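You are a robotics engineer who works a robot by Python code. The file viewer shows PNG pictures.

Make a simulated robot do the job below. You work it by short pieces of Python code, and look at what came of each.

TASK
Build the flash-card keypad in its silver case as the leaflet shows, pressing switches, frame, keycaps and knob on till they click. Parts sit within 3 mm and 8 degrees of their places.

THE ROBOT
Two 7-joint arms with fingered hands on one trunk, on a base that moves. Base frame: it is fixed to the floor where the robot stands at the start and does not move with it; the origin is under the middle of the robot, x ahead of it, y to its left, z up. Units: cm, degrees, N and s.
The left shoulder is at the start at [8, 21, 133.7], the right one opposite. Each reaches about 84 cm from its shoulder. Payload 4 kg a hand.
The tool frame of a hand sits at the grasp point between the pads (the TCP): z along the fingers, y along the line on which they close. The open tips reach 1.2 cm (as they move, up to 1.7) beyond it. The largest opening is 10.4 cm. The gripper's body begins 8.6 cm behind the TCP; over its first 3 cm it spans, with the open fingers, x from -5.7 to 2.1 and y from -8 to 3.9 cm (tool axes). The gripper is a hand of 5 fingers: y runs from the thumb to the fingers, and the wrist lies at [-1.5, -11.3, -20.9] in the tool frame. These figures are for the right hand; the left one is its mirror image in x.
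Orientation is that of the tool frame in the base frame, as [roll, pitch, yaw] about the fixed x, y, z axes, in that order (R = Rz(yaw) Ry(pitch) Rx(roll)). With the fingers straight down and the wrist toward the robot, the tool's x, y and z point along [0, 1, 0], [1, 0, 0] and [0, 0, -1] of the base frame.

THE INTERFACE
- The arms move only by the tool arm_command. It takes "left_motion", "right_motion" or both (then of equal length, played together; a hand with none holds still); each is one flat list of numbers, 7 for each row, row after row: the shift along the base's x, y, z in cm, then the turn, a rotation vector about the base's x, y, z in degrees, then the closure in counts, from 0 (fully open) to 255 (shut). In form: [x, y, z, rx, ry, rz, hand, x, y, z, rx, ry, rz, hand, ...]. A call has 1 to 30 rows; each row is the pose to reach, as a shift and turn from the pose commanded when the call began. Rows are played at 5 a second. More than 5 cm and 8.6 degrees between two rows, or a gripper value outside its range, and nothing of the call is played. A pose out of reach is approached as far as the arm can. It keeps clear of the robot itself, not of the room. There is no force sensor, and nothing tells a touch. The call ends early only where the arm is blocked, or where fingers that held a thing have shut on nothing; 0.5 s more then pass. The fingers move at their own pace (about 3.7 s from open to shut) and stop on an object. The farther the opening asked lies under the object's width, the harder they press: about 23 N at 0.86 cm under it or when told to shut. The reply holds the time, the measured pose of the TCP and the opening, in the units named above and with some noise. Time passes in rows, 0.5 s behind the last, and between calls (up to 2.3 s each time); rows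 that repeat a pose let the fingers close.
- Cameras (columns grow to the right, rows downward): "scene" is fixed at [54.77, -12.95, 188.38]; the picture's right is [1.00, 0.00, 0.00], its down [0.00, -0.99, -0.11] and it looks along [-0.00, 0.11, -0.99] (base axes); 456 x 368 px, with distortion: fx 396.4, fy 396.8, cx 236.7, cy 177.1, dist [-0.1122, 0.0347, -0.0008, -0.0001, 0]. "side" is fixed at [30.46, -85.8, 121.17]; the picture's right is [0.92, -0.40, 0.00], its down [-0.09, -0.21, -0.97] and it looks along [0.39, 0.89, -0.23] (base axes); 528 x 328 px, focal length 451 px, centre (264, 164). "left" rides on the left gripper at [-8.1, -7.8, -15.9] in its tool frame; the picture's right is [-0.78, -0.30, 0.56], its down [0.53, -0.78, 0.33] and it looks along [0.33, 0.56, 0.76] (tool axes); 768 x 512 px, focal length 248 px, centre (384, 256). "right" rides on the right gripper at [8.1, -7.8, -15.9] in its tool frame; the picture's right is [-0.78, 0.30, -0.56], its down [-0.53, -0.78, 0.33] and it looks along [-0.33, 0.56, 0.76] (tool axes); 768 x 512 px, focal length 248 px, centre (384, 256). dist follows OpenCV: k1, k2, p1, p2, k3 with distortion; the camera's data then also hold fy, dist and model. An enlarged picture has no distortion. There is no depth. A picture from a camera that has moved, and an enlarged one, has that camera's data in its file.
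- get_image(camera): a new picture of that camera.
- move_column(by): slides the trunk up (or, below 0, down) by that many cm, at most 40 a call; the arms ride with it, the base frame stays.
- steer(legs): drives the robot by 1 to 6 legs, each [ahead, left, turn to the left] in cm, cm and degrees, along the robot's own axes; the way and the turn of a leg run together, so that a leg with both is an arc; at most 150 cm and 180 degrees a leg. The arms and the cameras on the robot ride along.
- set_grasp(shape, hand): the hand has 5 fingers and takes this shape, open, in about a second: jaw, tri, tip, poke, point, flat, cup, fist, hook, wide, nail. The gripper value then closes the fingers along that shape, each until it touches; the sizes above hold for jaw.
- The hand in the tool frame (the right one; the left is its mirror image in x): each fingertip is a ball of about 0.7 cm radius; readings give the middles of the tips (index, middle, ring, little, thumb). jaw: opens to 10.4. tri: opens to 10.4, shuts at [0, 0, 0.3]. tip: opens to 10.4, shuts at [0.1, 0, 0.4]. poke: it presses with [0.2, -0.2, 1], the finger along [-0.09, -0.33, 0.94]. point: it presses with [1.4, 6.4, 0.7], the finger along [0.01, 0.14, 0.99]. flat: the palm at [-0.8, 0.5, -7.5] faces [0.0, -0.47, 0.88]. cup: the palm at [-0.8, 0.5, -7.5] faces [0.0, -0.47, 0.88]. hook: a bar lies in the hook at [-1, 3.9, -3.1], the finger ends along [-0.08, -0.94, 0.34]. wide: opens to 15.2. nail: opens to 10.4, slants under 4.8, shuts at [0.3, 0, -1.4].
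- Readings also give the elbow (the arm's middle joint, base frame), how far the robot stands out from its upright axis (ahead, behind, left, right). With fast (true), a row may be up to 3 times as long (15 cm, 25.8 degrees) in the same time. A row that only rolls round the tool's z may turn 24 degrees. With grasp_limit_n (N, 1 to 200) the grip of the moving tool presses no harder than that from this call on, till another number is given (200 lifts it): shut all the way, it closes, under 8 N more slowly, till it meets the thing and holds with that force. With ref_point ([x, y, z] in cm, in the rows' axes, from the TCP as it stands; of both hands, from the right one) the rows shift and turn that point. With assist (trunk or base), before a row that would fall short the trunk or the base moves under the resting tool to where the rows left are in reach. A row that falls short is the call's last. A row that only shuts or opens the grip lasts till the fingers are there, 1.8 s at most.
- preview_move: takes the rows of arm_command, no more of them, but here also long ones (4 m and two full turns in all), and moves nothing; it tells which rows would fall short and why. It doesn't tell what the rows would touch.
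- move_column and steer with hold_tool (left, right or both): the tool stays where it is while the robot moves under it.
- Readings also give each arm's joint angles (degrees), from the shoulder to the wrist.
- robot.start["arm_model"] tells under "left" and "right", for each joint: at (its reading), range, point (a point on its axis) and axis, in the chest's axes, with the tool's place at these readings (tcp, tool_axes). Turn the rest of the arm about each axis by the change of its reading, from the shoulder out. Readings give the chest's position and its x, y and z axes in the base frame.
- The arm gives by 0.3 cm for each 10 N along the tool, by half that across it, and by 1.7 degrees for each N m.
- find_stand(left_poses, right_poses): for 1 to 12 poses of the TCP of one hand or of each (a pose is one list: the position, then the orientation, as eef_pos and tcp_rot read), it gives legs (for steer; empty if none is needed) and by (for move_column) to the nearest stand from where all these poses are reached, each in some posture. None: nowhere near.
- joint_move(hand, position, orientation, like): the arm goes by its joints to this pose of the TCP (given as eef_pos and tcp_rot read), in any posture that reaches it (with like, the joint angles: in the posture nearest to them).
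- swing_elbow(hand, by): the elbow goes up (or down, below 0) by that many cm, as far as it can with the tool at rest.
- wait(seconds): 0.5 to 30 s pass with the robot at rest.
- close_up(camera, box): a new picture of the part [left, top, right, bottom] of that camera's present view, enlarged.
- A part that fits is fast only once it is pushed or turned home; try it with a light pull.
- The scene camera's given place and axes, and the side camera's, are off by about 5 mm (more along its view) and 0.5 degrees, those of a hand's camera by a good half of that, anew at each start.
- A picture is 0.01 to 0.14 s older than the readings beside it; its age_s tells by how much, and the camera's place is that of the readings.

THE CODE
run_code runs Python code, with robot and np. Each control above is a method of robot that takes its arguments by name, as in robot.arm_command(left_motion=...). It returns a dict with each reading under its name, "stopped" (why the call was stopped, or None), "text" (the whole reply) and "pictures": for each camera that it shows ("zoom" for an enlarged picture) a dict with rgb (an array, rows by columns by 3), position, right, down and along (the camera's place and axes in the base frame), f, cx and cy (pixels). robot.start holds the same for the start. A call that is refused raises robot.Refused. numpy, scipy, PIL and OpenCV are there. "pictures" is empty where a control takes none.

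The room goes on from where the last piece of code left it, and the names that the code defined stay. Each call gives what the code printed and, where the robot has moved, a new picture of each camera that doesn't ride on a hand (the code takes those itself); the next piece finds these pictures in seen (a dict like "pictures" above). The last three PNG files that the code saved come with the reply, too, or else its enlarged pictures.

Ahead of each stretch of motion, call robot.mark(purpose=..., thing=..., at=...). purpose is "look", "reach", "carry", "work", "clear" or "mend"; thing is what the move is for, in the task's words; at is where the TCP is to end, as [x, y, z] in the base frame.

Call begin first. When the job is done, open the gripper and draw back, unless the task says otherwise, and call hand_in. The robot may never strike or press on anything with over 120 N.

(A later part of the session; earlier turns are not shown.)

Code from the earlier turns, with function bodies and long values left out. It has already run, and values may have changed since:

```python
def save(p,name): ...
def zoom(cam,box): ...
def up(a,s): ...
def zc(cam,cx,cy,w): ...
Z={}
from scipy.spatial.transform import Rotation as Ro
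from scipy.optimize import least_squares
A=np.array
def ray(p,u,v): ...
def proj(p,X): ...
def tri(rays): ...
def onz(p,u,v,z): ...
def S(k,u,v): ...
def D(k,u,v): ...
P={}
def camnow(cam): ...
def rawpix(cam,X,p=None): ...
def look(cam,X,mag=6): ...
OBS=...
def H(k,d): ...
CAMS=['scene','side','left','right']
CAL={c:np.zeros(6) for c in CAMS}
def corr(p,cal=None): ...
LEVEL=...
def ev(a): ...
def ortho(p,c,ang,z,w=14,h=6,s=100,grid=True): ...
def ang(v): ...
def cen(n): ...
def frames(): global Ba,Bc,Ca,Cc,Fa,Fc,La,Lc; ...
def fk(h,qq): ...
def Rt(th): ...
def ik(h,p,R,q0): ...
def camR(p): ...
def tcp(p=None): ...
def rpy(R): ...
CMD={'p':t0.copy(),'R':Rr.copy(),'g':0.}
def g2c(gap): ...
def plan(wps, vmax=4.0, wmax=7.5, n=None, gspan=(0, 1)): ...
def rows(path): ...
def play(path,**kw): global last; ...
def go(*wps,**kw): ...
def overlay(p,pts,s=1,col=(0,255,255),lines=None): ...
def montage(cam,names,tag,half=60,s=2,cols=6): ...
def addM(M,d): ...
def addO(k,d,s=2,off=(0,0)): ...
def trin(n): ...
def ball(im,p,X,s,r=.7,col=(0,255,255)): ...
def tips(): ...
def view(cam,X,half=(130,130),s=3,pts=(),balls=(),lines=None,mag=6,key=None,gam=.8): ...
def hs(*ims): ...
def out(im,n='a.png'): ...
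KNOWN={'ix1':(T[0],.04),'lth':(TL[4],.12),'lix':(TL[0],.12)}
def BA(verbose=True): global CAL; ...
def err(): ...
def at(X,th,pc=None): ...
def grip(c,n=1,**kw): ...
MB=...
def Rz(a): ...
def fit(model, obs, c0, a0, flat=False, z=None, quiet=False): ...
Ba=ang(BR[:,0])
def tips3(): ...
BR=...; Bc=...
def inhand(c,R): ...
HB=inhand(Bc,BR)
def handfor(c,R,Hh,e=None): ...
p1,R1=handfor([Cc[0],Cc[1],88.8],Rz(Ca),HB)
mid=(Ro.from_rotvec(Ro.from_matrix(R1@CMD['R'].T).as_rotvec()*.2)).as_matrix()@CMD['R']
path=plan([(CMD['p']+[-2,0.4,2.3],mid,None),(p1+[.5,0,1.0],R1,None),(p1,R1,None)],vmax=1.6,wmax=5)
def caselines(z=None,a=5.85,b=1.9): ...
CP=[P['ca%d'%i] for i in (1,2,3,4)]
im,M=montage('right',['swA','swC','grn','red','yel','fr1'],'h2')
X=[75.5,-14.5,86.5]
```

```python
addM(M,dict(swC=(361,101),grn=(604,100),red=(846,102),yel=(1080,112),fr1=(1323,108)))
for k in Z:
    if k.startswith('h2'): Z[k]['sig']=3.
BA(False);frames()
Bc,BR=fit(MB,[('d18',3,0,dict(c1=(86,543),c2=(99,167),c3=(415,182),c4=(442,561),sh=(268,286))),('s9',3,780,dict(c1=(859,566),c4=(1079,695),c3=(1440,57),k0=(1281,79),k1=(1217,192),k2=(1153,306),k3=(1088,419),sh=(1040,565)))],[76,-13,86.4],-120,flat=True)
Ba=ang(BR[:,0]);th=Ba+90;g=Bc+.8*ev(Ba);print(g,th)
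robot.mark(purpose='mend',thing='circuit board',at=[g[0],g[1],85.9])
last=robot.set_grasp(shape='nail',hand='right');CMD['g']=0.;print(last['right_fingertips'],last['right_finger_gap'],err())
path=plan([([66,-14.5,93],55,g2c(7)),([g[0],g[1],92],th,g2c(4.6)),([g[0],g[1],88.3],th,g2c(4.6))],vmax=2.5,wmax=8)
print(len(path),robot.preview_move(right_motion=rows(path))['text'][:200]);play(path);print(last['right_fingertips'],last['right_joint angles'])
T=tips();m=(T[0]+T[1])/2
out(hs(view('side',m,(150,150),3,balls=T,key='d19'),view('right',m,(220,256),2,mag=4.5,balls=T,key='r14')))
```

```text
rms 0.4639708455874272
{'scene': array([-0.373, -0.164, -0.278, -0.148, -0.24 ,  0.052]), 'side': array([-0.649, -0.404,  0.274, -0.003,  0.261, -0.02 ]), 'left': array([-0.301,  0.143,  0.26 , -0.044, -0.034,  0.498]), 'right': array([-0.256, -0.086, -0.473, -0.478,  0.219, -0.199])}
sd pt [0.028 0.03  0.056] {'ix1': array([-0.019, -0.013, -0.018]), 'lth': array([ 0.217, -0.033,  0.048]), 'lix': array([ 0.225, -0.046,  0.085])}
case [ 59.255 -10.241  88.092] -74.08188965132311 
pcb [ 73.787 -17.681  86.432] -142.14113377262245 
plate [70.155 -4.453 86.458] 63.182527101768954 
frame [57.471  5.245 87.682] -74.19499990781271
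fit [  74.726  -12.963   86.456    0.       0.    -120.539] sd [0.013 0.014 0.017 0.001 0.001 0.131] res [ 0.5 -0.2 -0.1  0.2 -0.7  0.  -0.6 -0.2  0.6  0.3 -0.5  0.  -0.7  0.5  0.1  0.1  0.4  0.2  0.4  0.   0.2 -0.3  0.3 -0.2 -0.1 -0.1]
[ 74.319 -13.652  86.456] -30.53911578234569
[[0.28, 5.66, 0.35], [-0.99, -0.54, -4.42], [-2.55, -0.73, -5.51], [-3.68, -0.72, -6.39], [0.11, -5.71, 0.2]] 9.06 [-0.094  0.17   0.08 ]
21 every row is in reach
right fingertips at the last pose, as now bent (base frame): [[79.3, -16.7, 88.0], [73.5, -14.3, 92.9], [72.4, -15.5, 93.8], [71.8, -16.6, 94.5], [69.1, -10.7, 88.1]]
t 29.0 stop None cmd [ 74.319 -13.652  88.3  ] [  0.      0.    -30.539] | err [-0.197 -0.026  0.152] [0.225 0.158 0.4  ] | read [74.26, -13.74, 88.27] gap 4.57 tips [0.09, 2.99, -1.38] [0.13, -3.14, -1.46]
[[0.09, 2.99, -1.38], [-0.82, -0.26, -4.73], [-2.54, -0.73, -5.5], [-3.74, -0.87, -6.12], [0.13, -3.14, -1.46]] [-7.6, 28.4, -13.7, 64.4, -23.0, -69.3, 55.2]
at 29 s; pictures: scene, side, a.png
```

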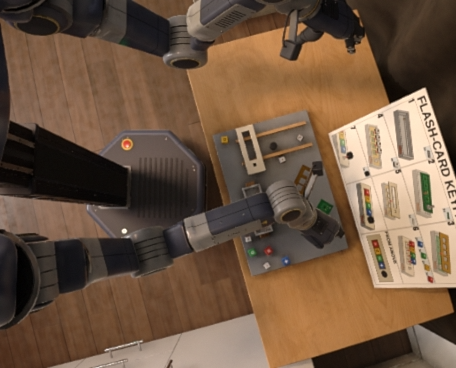

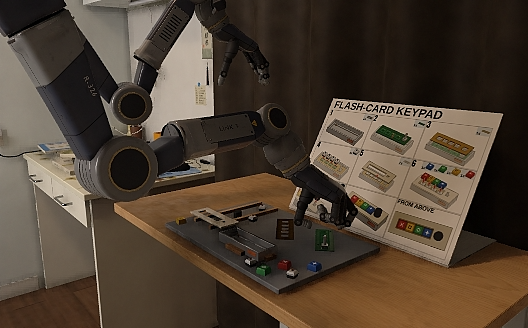

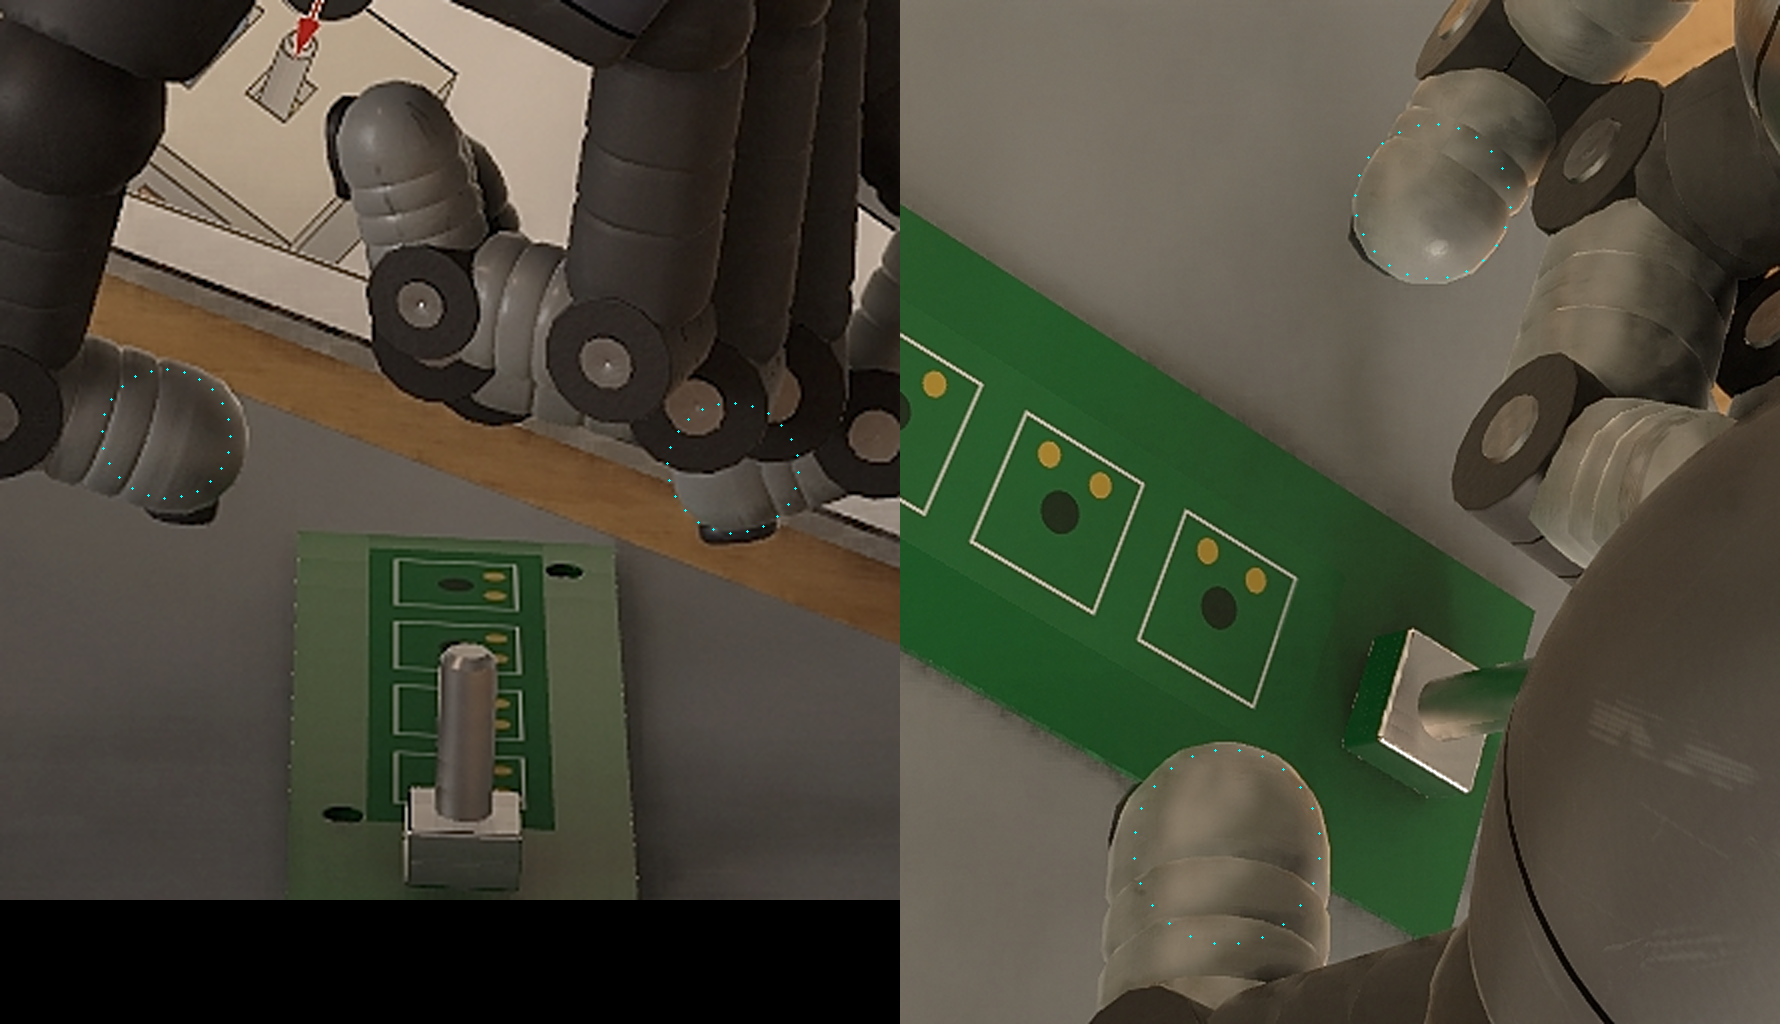

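```python
g=Bc+.1*ev(Ba)+.07*ev(th);g[2]=85.55;g=g-err()
go((g+[0,0,1.2],th-.3,None),(g,th-.3,None),vmax=.8,grasp_limit_n=5)
T=tips();m=(T[0]+T[1])/2;print(last['right_fingertips'])
out(hs(view('side',m+[0,0,.5],(150,110),3),view('right',m,(220,256),1.5,mag=4.5)))
```

```text
t 30.4 stop None cmd [ 74.932 -13.058  85.398] [  0.      0.    -30.839] | err [0.008 0.095 0.244] [-0.152 -0.136 -0.005] | read [74.84, -13.24, 85.7] gap 4.6 tips [0.09, 2.99, -1.38] [0.08, -3.03, -1.47]
[[0.09, 2.99, -1.38], [-0.82, -0.26, -4.73], [-2.54, -0.73, -5.5], [-3.74, -0.87, -6.12], [0.08, -3.03, -1.47]]
at 30 s; pictures: scene, side, a.png
```

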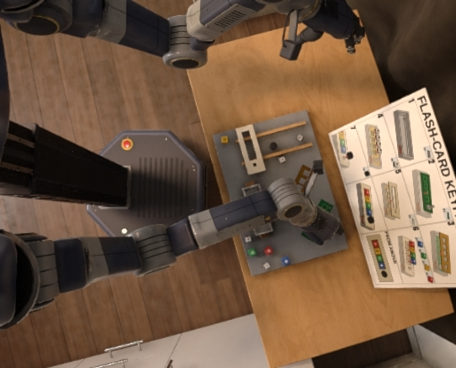

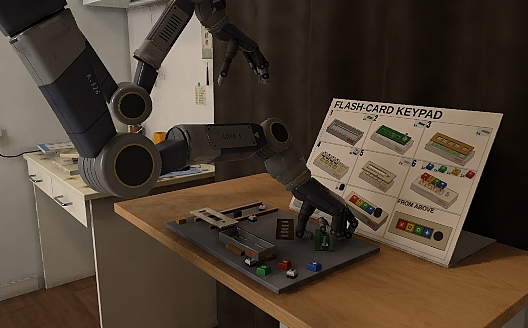

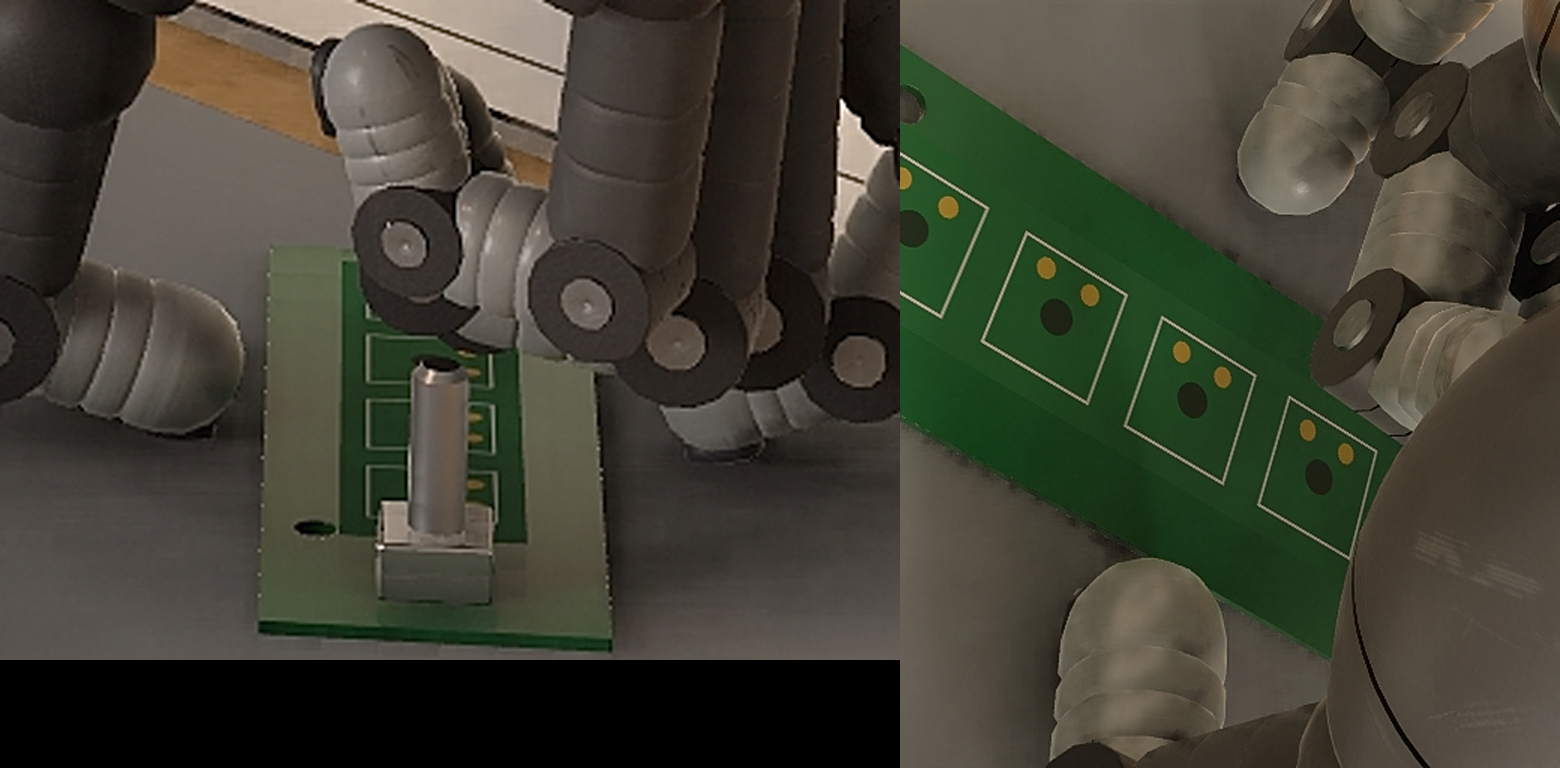

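```python
grip(255,2,grasp_limit_n=5)
T=tips();m=(T[0]+T[1])/2;print(last['right_fingertips'])
out(hs(view('side',m+[0,0,.5],(150,110),3),view('right',m,(220,256),1.5,mag=4.5)))
```

```text
t 32.1 stop None cmd [ 74.932 -13.058  85.398] [  0.      0.    -30.839] | err [0.018 0.137 0.246] [-0.186 -0.154  0.043] | read [74.84, -13.2, 85.7] gap 3.09 tips [0.16, 2.24, -1.45] [0.18, -2.48, -1.36]
[[0.16, 2.24, -1.45], [-0.85, -0.31, -5.36], [-2.5, -0.7, -6.23], [-3.59, -0.65, -6.69], [0.18, -2.48, -1.36]]
at 32 s; pictures: scene, side, a.png
```

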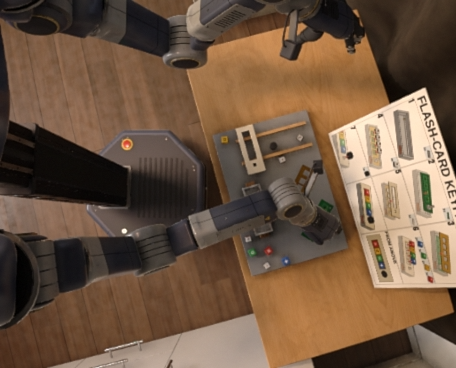

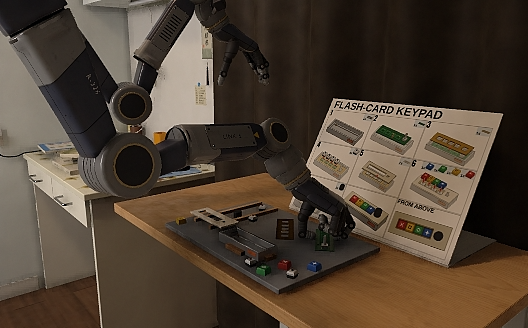

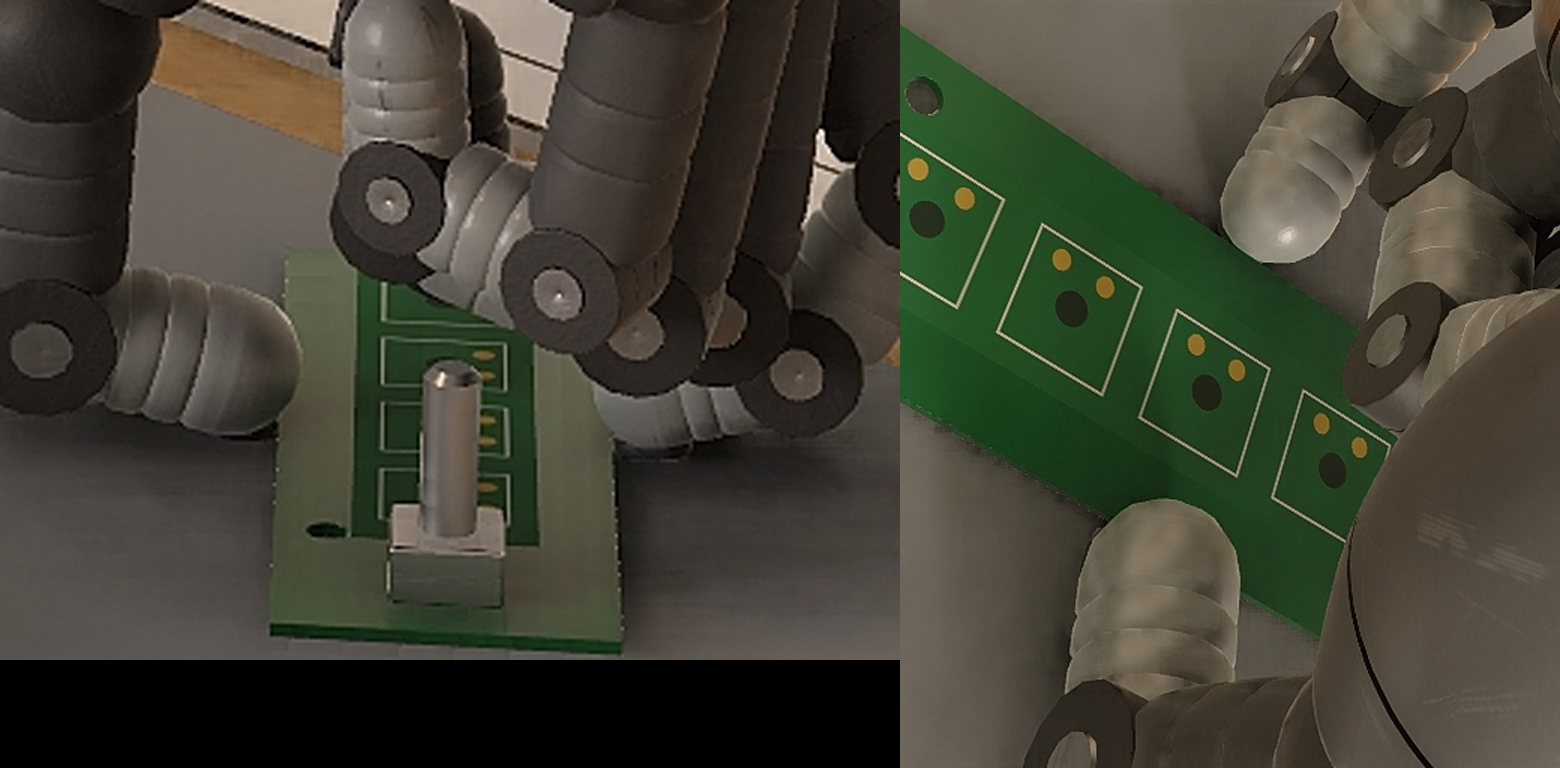

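```python
robot.mark(purpose='carry',thing='circuit board',at=[Cc[0],Cc[1],87.6])
go((CMD['p']+[0,0,1.6],None,None),n=3)
X=Bc+[0,0,1.4]
out(hs(view('side',X,(130,130),3,key='d20'),view('right',X,(300,256),1.6,mag=4,key='r15')))
```

```text
t 33.0 stop None cmd [ 74.932 -13.058  86.998] [  0.      0.    -30.839] | err [ 0.051  0.072 -0.011] [-0.03   0.091  0.073] | read [74.89, -13.13, 86.85] gap 3.05 tips [0.23, 2.22, -1.39] [0.22, -2.53, -1.58]
at 33 s; pictures: scene, side, a.png
```

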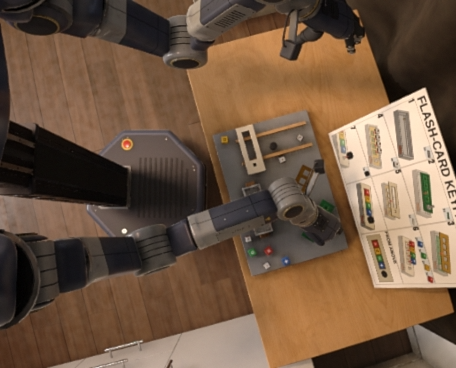

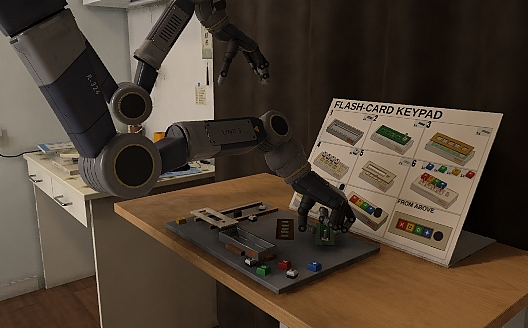

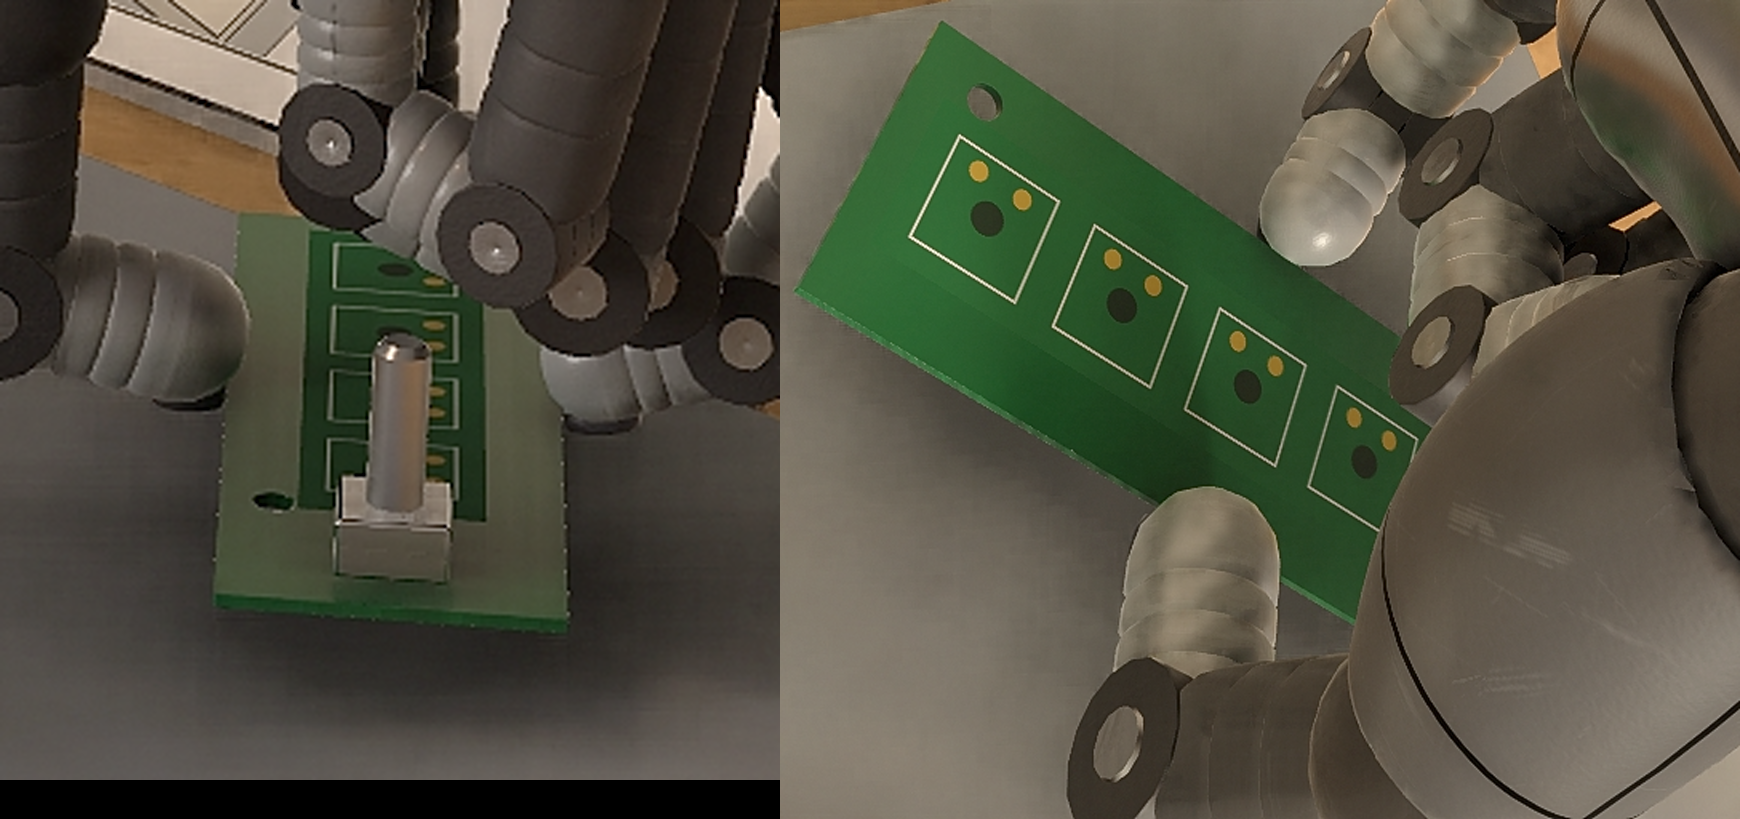

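```python
Bc,BR=fit(MB,[('d20',3,0,dict(c1=(214,594),c2=(238,211),c4=(570,619),sh=(402,341))),('r15',1.6,780,dict(c2=(795,288),c3=(941,20),k0=(987,218),k1=(1122,305),k2=(1247,386),k3=(1364,462)))],Bc+[0,0,1.4],Ba)
HB=inhand(Bc,BR);print(HB[0],Ro.from_matrix(HB[1]).as_euler('xyz',degrees=True))
def Rp(a,pitch=0,roll=0): return Ro.from_euler('xyz',[roll,pitch,a],degrees=True).as_matrix()
def slerp(R0,R1,a): return Ro.from_rotvec(Ro.from_matrix(R1@R0.T).as_rotvec()*a).as_matrix()@R0
p1,R1=handfor([Cc[0],Cc[1],Cc[2]+1.2],Rp(Ca,7),HB)
path=plan([(CMD['p']+[-2,0.3,2.2],slerp(CMD['R'],R1,.15),None),(p1+[.7,0,.9],R1,None),(p1,R1,None)],vmax=1.5,wmax=5)
print(robot.preview_move(right_motion=rows(path))['text'][:22]);play(path)
CP=[P['ca%d'%i] for i in (1,2,3,4)]
out(view('side',Cc,(200,130),3.5,key='d21'));out(view('right',Cc+[-.4,1.5,0],(384,256),2,mag=3.6,key='r16',pts=CP),'b.png')
```

```text
fit [  74.819  -12.93    87.71    -0.366    1.405 -121.362] sd [0.01  0.014 0.017 0.471 0.214 0.15 ] res [ 0.7 -0.1  1.  -0.4 -0.3 -1.2 -0.1 -0.3  2.1  0.5  1.   0.9 -0.2  0.3 -0.8  0.2 -1.3  0.  -2.  -0.4]
[-0.037 -0.169 -0.723] [ 179.603   -1.495 -179.403]
every row is in reach

t 36.3 stop None cmd [ 59.341 -10.163  88.588] [-0.454 -5.501 16.507] | err [-0.03   0.105  0.12 ] [ 0.021 -0.16   0.01 ] | read [59.29, -10.28, 88.51] gap 3.06 tips [0.22, 2.24, -1.39] [0.23, -2.52, -1.33]
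at 36 s; pictures: scene, side, a.png, b.png
```

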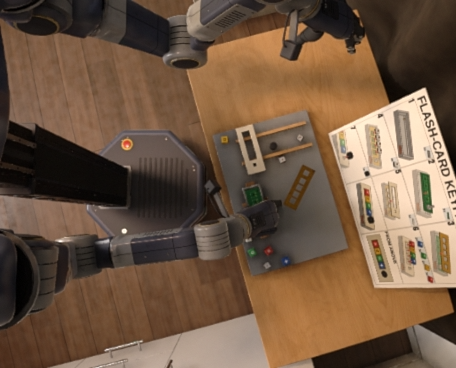

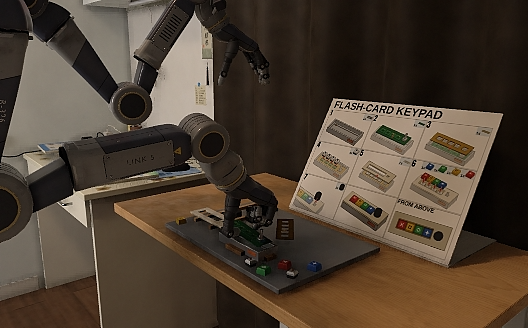

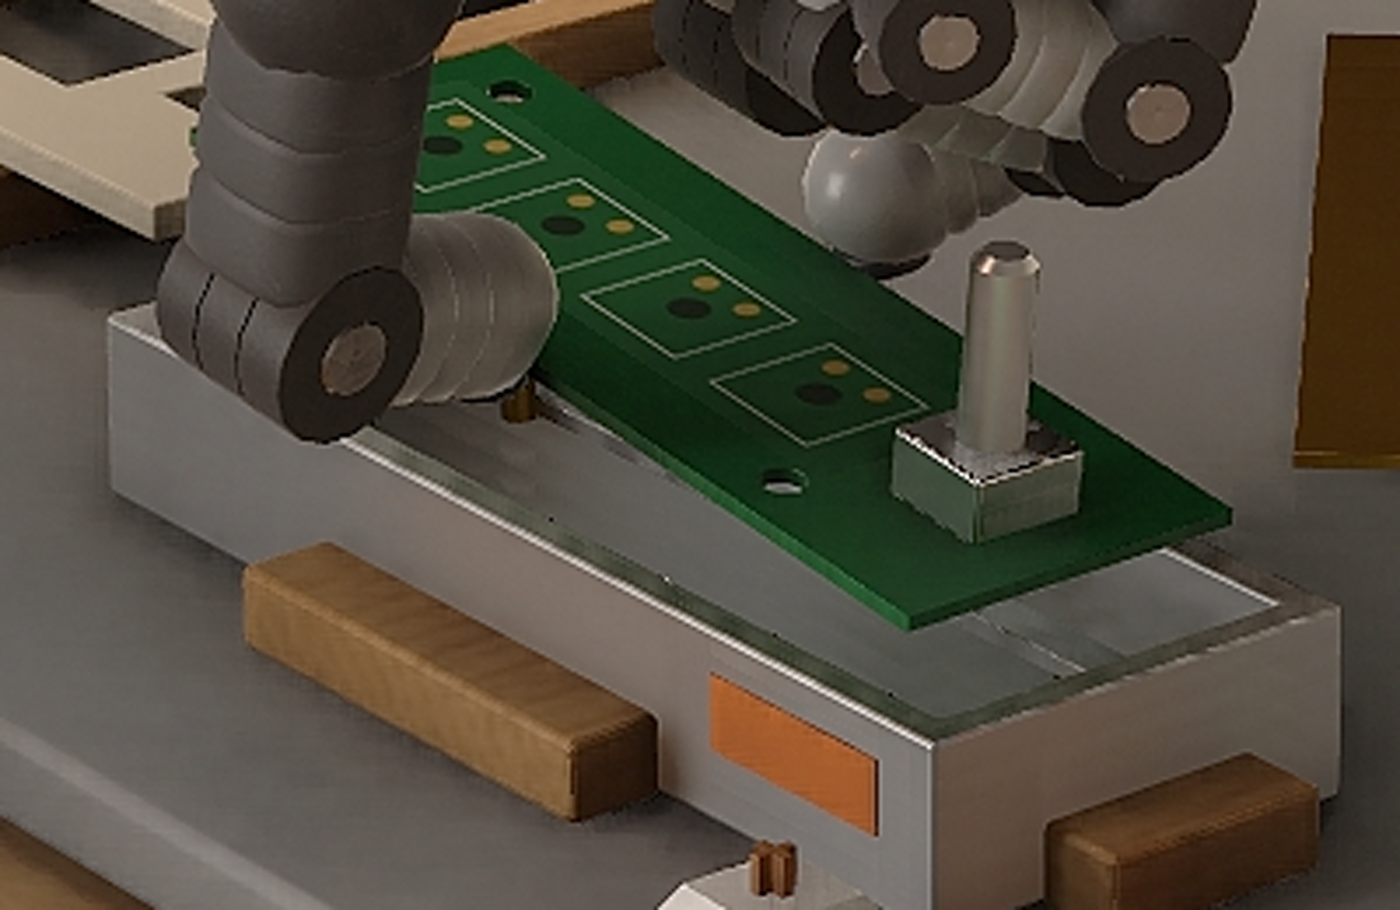

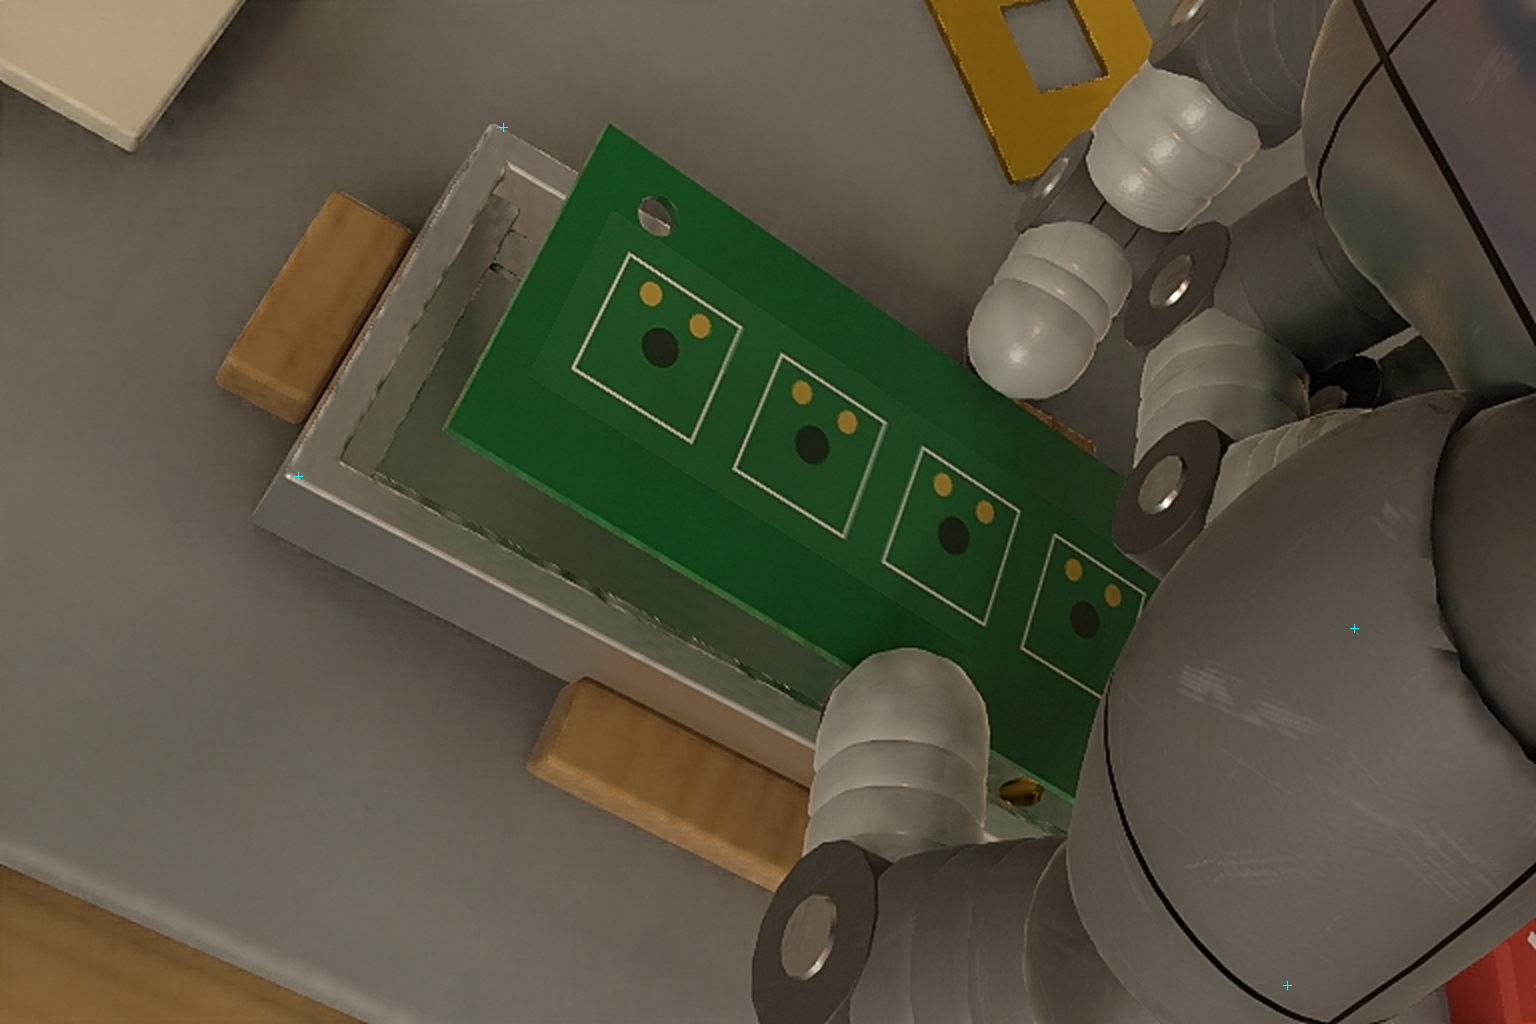

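```python
im,M=montage('right',['ca1','ca2','fr1','fr2','fr3','fr4','yel','swA','swB','pl1','swC','grn'],'h3');out(im)
print(Z['d21']['cx'],Z['d17']['cx'],Z['d21']['cy'],Z['d17']['cy'])
```

```text
300.5 300.1 -318.4 -318.0
at 36 s; pictures: a.png
```

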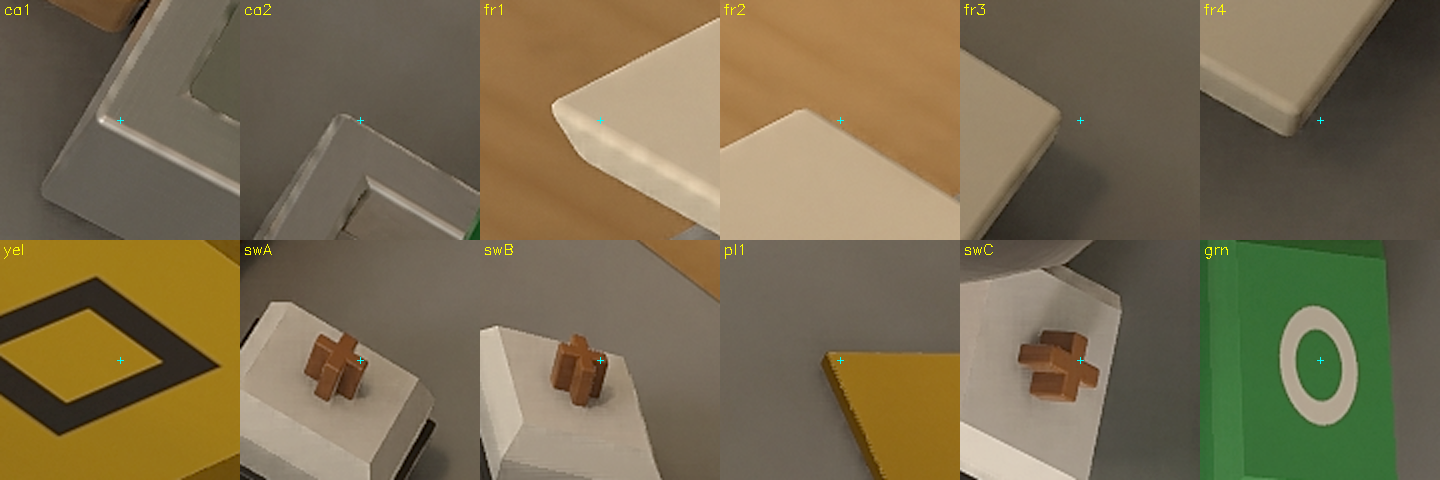

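```python
addM(M,dict(ca1=(100,120),ca2=(342,112),fr1=(554,101),fr2=(804,108),fr3=(1062,112),fr4=(1295,112),yel=(78,355),swA=(341,353),swB=(586,351),pl1=(828,352),swC=(1077,368),grn=(1319,365)))
for k in Z:
    if k.startswith('h3'): Z[k]['sig']=3.
VC={}
def vid(p): return (p['cam'],)+tuple(np.round(p['position'],2)) if p['cam'] in('left','right') else None
def corr(p,cal=None):
    c=(cal or CAL)[p['cam']]+VC.get(vid(p),0)
    R=camR(p);R2=R@Ro.from_rotvec(np.radians(c[3:6])).as_matrix()
    q=dict(p);q.update(position=A(p['position'])+R@c[:3],right=R2[:,0],down=R2[:,1],along=R2[:,2]);return q
SV=A([.08,.08,.08,.1,.1,.1])
def BA(verbose=False):
    global CAL
    names=sorted(set(o[0] for o in OBS));vs=sorted(set(vid(Z[o[1]]) for o in OBS)-{None});nv=len(vs);b=24+6*nv
    ni=A([names.index(o[0]) for o in OBS]);ci=A([CAMS.index(Z[o[1]]['cam']) for o in OBS]);vi=A([vs.index(vid(Z[o[1]])) if vid(Z[o[1]]) else nv for o in OBS])
    Rs=A([camR(Z[o[1]]) for o in OBS]);ts=A([Z[o[1]]['position'] for o in OBS]);fs=A([Z[o[1]]['f'] for o in OBS])
    uv=A([[o[2]-Z[o[1]]['cx'],o[3]-Z[o[1]]['cy']] for o in OBS]);sg=A([Z[o[1]].get('sig',1.0 if Z[o[1]]['cam'] in('scene','side') else 2.0) for o in OBS])*.6
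    def f(x):
        c=x[:24].reshape(4,6);v=np.vstack([x[24:b].reshape(-1,6),np.zeros(6)]);Q=x[b:].reshape(-1,3);cc=c[ci]+v[vi];dR=Ro.from_rotvec(cc[:,3:],degrees=True).as_matrix()
        d=np.einsum('nij,ni->nj',Rs,Q[ni]-ts)-cc[:,:3];d=np.einsum('nij,ni->nj',dR,d)
        r=list(((fs[:,None]*d[:,:2]/d[:,2:]-uv)/sg[:,None]).ravel())
        r+=list((c/(A([.4,.4,1.,.4,.4,.4])*A([1,1,.55,.55])[:,None])).ravel())+list((v/SV).ravel())
        for L in LEVEL:
            z=A([Q[names.index(n),2] for n in L]);r+=list((z-z.mean())/.015)
        for n,(X,s) in KNOWN.items(): r+=list((Q[names.index(n)]-X)/s)
        return A(r)
    x0=np.concatenate([CAL[c] for c in CAMS]+[VC.get(v,np.zeros(6)) for v in vs]+[P[n] for n in names])
    s=least_squares(f,x0,loss='soft_l1');CAL={c:s.x[6*i:6*i+6] for i,c in enumerate(CAMS)};P.update({n:s.x[b+3*i:b+3+3*i] for i,n in enumerate(names)})
    for i,v in enumerate(vs): VC[v]=s.x[24+6*i:30+6*i];print(v[0],A(v[1:]),VC[v])
    print('rms',np.sqrt(np.mean(s.fun**2)));print(CAL);print({n:P[n]-X for n,(X,_) in KNOWN.items()})
    if verbose:
        for n in names: print(n,P[n],end='; ')
    for i,o in enumerate(OBS):
        if np.abs(s.fun[2*i:2*i+2]).max()>2.5: print('res',o,s.fun[2*i:2*i+2])
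KNOWN['ix1']=(KNOWN['ix1'][0],.08)
BA();frames()
def incase(X): return Rz(Ca).T@(A(X)-Cc)
Bc,BR=fit(MB,[('d21',3.5,0,dict(c1=(912,614),c3=(503,42),c4=(1232,510),sh=(1007,249),k0=(442,146),k1=(563,225),k2=(689,308),k3=(819,393))),('r16',2,0,dict(c2=(445,428),c3=(610,124),k0=(660,348),k1=(812,445),k2=(953,535),k3=(1085,620)))],Cc+[0,0,1.2],Ca)
print('centre',incase(Bc),ang(BR[:,0])-Ca)
for n in('c1','c2','c3','c4','h1','h2'): print(n,incase(Bc+BR@A(MB[n])))
print('pin',incase(P['pin']),[incase(P['ca%d'%i]) for i in(1,2,3,4)])
```

```text
left [ 47.84  12.01 131.83] [-0.019  0.017  0.004 -0.034 -0.017  0.035]
right [ 32.9  -14.65 126.88] [ 0.018  0.033  0.05   0.016  0.056 -0.121]
right [ 49.87  -6.08 105.27] [ 0.028  0.008  0.018 -0.025  0.022 -0.012]
right [ 54.38 -25.19 106.27] [-0.031  0.025 -0.032  0.001 -0.005  0.018]
right [ 59.8  -18.85 106.95] [-0.036 -0.076 -0.04  -0.018 -0.068  0.037]
rms 0.5451132380513911
{'scene': array([-0.55 , -0.136, -0.112, -0.156, -0.162, -0.268]), 'side': array([-0.228, -0.383,  0.401, -0.003, -0.03 , -0.074]), 'left': array([-0.175,  0.154,  0.228, -0.221, -0.085,  0.234]), 'right': array([-0.169,  0.058, -0.335, -0.151,  0.045, -0.319])}
{'ix1': array([-0.017,  0.043, -0.028]), 'lth': array([ 0.079, -0.021,  0.013]), 'lix': array([ 0.059, -0.021,  0.051])}
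res ('ca4', 'd3', 314.85714285714283, 200.57142857142858) [-1.46   3.336]
res ('fr4', 'r13', 309.2, 13.2) [ 2.813 -0.316]
case [ 59.257 -10.247  88.085] -73.7805858324874 
pcb [ 73.814 -17.589  86.425] -141.8289514521394 
plate [70.114 -4.397 86.452] 63.497820199994145 
frame [57.389  5.215 87.682] -73.85271617702523
fit [ 59.199 -10.309  89.482  -0.136   6.873 -73.472] sd [0.011 0.012 0.012 0.502 0.177 0.154] res [-0.7  0.5  0.5  0.6  0.6 -0.4 -0.1  0.3 -0.4 -0.5 -0.  -0.1 -0.  -0.3  0.1 -0.2  0.7  0.3 -0.6  0.2 -0.3 -0.3 -0.1 -0.1  0.2  0.   0.2 -0.2]
centre [ 0.044 -0.073  1.397] 0.3087091064302143
c1 [ 5.385 -1.869  0.759]
c2 [-5.277 -1.926  2.044]
c3 [-5.298  1.724  2.036]
c4 [5.365 1.781 0.75 ]
h1 [-4.421  1.163  1.932]
h2 [ 2.95  -1.307  1.051]
pin [-4.517  1.254 -0.752] [array([-6.213, -2.276, -0.   ]), array([-6.207,  2.276, -0.006]), array([ 6.217,  2.273, -0.003]), array([ 6.203, -2.273,  0.009])]
at 36 s; pictures: none, as the robot has not moved
```

```python
def W(u,v,z): return Cc+Rz(Ca)@A([u,v,z],float)
def held(Hh):
    t,Rh=tcp();return t+Rh@Hh[0],Rh@Hh[1]
def moveobj(Hh,c,R,n=3,g=None,**kw):
    c0,R0=held(Hh);dR=R@R0.T;t,_=tcp()
    return go((CMD['p']+(A(c)+dR@(t-c0)-t),dR@CMD['R'],g),n=n,**kw)
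def rep(Hh):
    c,R=held(Hh);print('held',incase(c),Ro.from_matrix(Rz(Ca).T@R).as_euler('xyz',degrees=True));return c,R
HB=inhand(Bc,BR);print(HB[0])
moveobj(HB,W(.02,0,.85),Rp(Ca,7));c,R=rep(HB)
CP=[P['ca%d'%i] for i in (1,2,3,4)];VC[vid(dict(camnow('right'),cam='right'))]=VC[vid(Z['r16'])]
pts=[c+R@A(m) for m in MB.values()]
out(view('side',Cc,(200,130),3.5,key='d22',pts=pts));out(view('right',Cc+[-.8,3,0],(300,230),2.2,mag=5,key='r17',pts=CP+pts),'b.png')
```

```text
[-0.131 -0.172 -0.793]
t 37.1 stop None cmd [ 59.407 -10.118  88.041] [-0.589 -5.628 16.195] | err [0.014 0.052 0.068] [0.282 0.044 0.149] | read [59.3, -10.14, 88.05] gap 3.06 tips [0.22, 2.24, -1.39] [0.23, -2.52, -1.33]
held [0.081 0.032 0.799] [-0.262  6.795  0.133]
at 37 s; pictures: scene, side, a.png, b.png
```

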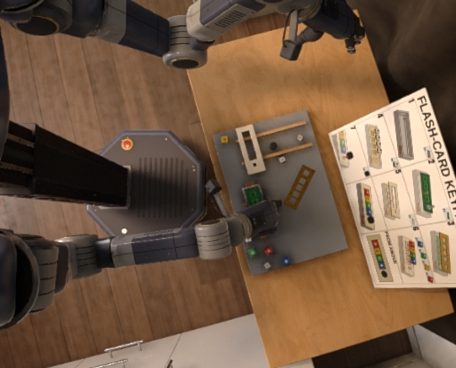

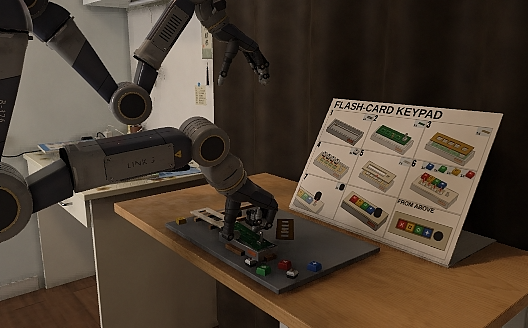

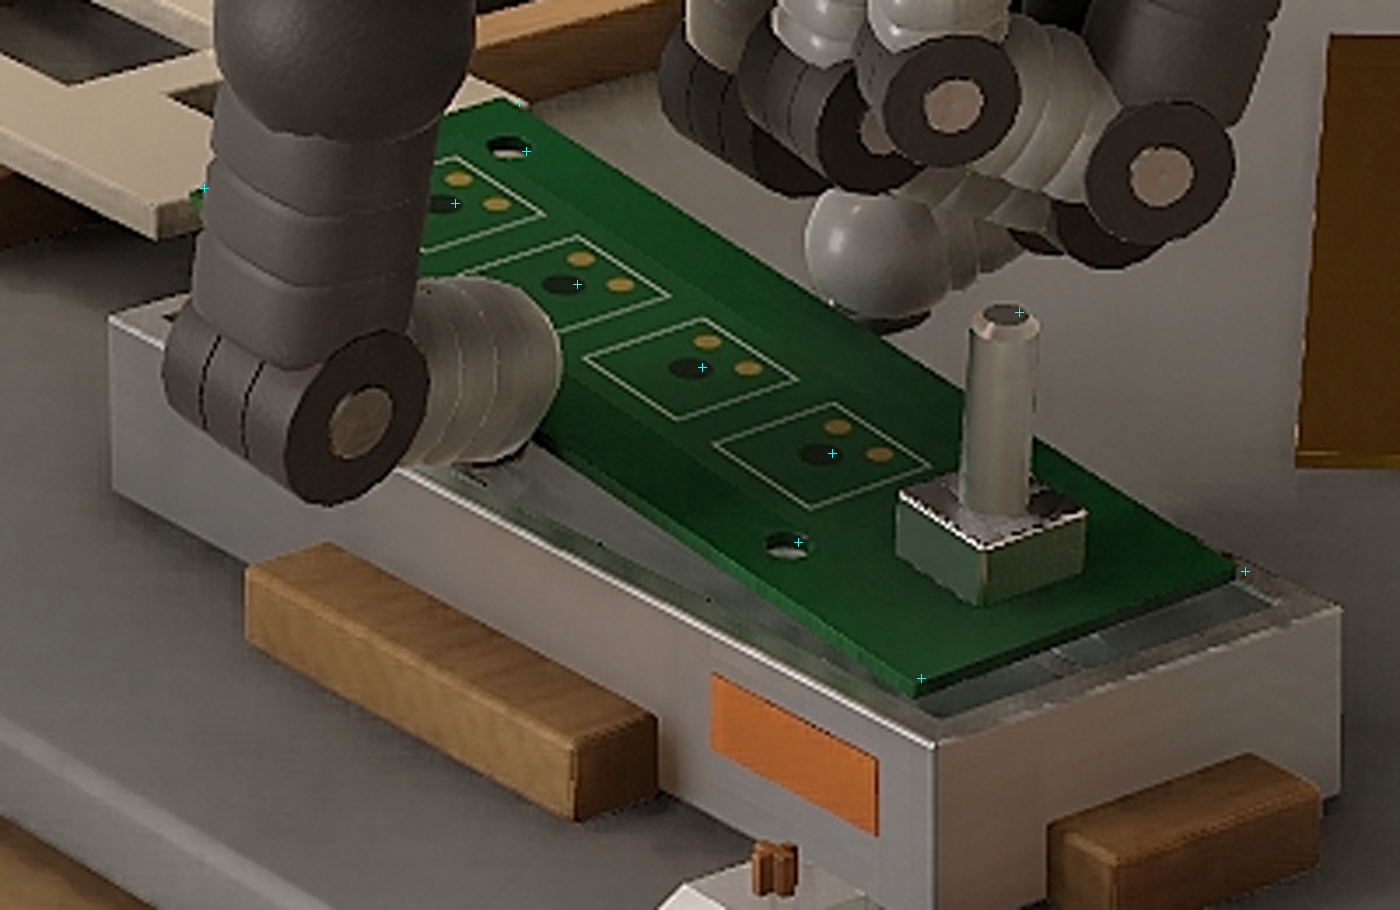

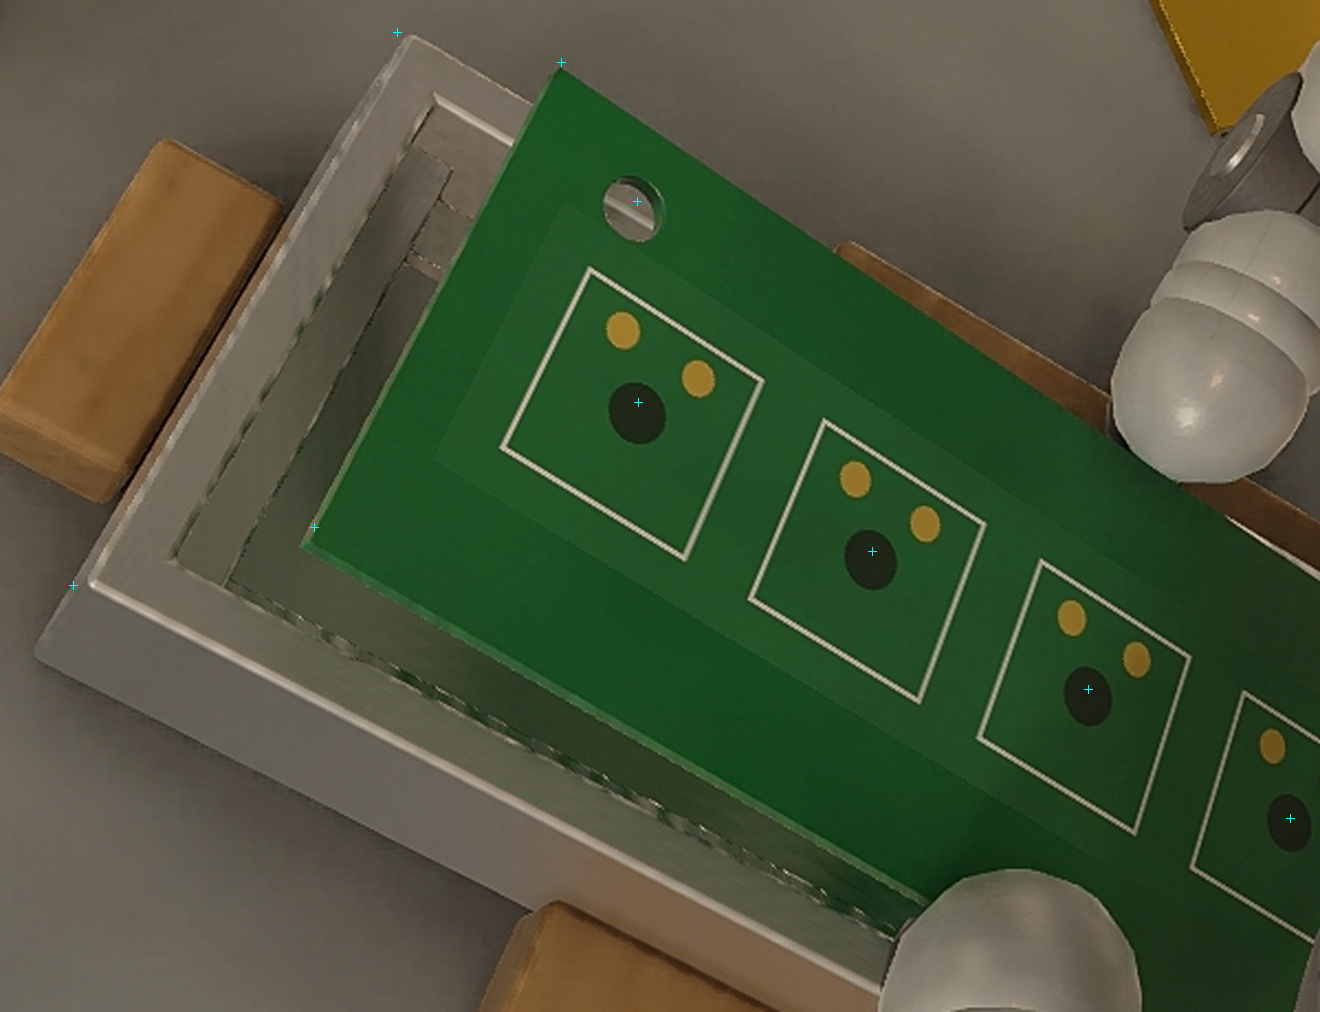

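```python
def reg(*obs):
    O=[(Z[k],A(P[n]),A([(u-off)/s,v/s])) for k,s,off,d in obs for n,(u,v) in d.items()];v=vid(O[0][0])
    def f(x):
        VC[v]=x;return np.r_[np.concatenate([(proj(corr(p),X)-uv)/1.5 for p,X,uv in O]),x/SV]
    s=least_squares(f,np.zeros(6));VC[v]=s.x;print('reg',s.x,np.round(s.fun[:-6],1))
reg(('r17',2.2,0,dict(ca1=(89,584),ca2=(410,34),pl4=(1218,129))))
Bc,BR=fit(MB,[('d22',3.5,0,dict(c1=(917,681),c3=(502,98),c4=(1236,567),sh=(1007,314),k0=(440,204),k1=(563,285),k2=(690,369),k3=(821,455))),('r17',2.2,0,dict(c2=(306,540),c3=(561,67),k0=(637,413),k1=(870,560),k2=(1088,696),k3=(1289,823)))],Cc+[0,0,1.2],Ca)
print('centre',incase(Bc),ang(BR[:,0])-Ca)
for n in('c1','c2','c3','c4','h1','h2'): print(n,incase(Bc+BR@A(MB[n])))
```

```text
reg [-0.032  0.015 -0.035  0.022 -0.017 -0.029] [-0.1  0.4  0.   0.2  0.1 -0.7]
fit [ 59.212 -10.271  88.884   1.024   6.922 -73.161] sd [0.01  0.009 0.012 0.477 0.174 0.138] res [-0.9  0.6  0.5  0.1  0.2 -0.2 -0.4  0.1  0.3 -0.1  0.3 -0.2  0.2 -0.4  0.1 -0.4  1.1  0.6 -0.8  0.5 -0.4 -0.3 -0.  -0.3 -0.2 -0.1  0.1 -0.2]
centre [ 0.011 -0.049  0.799] 0.620073971569397
c1 [ 5.357 -1.816  0.119]
c2 [-5.304 -1.932  1.414]
c3 [-5.336  1.718  1.479]
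c4 [5.325 1.833 0.184]
h1 [-4.457  1.162  1.362]
h2 [ 2.92  -1.268  0.425]
at 37 s; pictures: none, as the robot has not moved
```

```python
HB=inhand(Bc,BR);print(HB[0])
moveobj(HB,W(.02,0,.2),Rp(Ca+.1,7,.4))
out(view('side',Cc,(200,130),3.5,key='d23'));out(view('right',Cc+[-.8,3,0],(300,230),2.2,mag=5,key='r18',pts=CP),'b.png')
```

```text
[-0.061 -0.253 -0.786]
t 37.9 stop None cmd [ 59.45  -10.116  87.44 ] [ 0.035 -5.698 15.69 ] | err [0.13  0.072 0.084] [-0.373 -0.06   0.296] | read [59.46, -10.24, 87.44] gap 3.06 tips [0.22, 2.24, -1.39] [0.23, -2.52, -1.33]
at 38 s; pictures: scene, side, a.png, b.png
```

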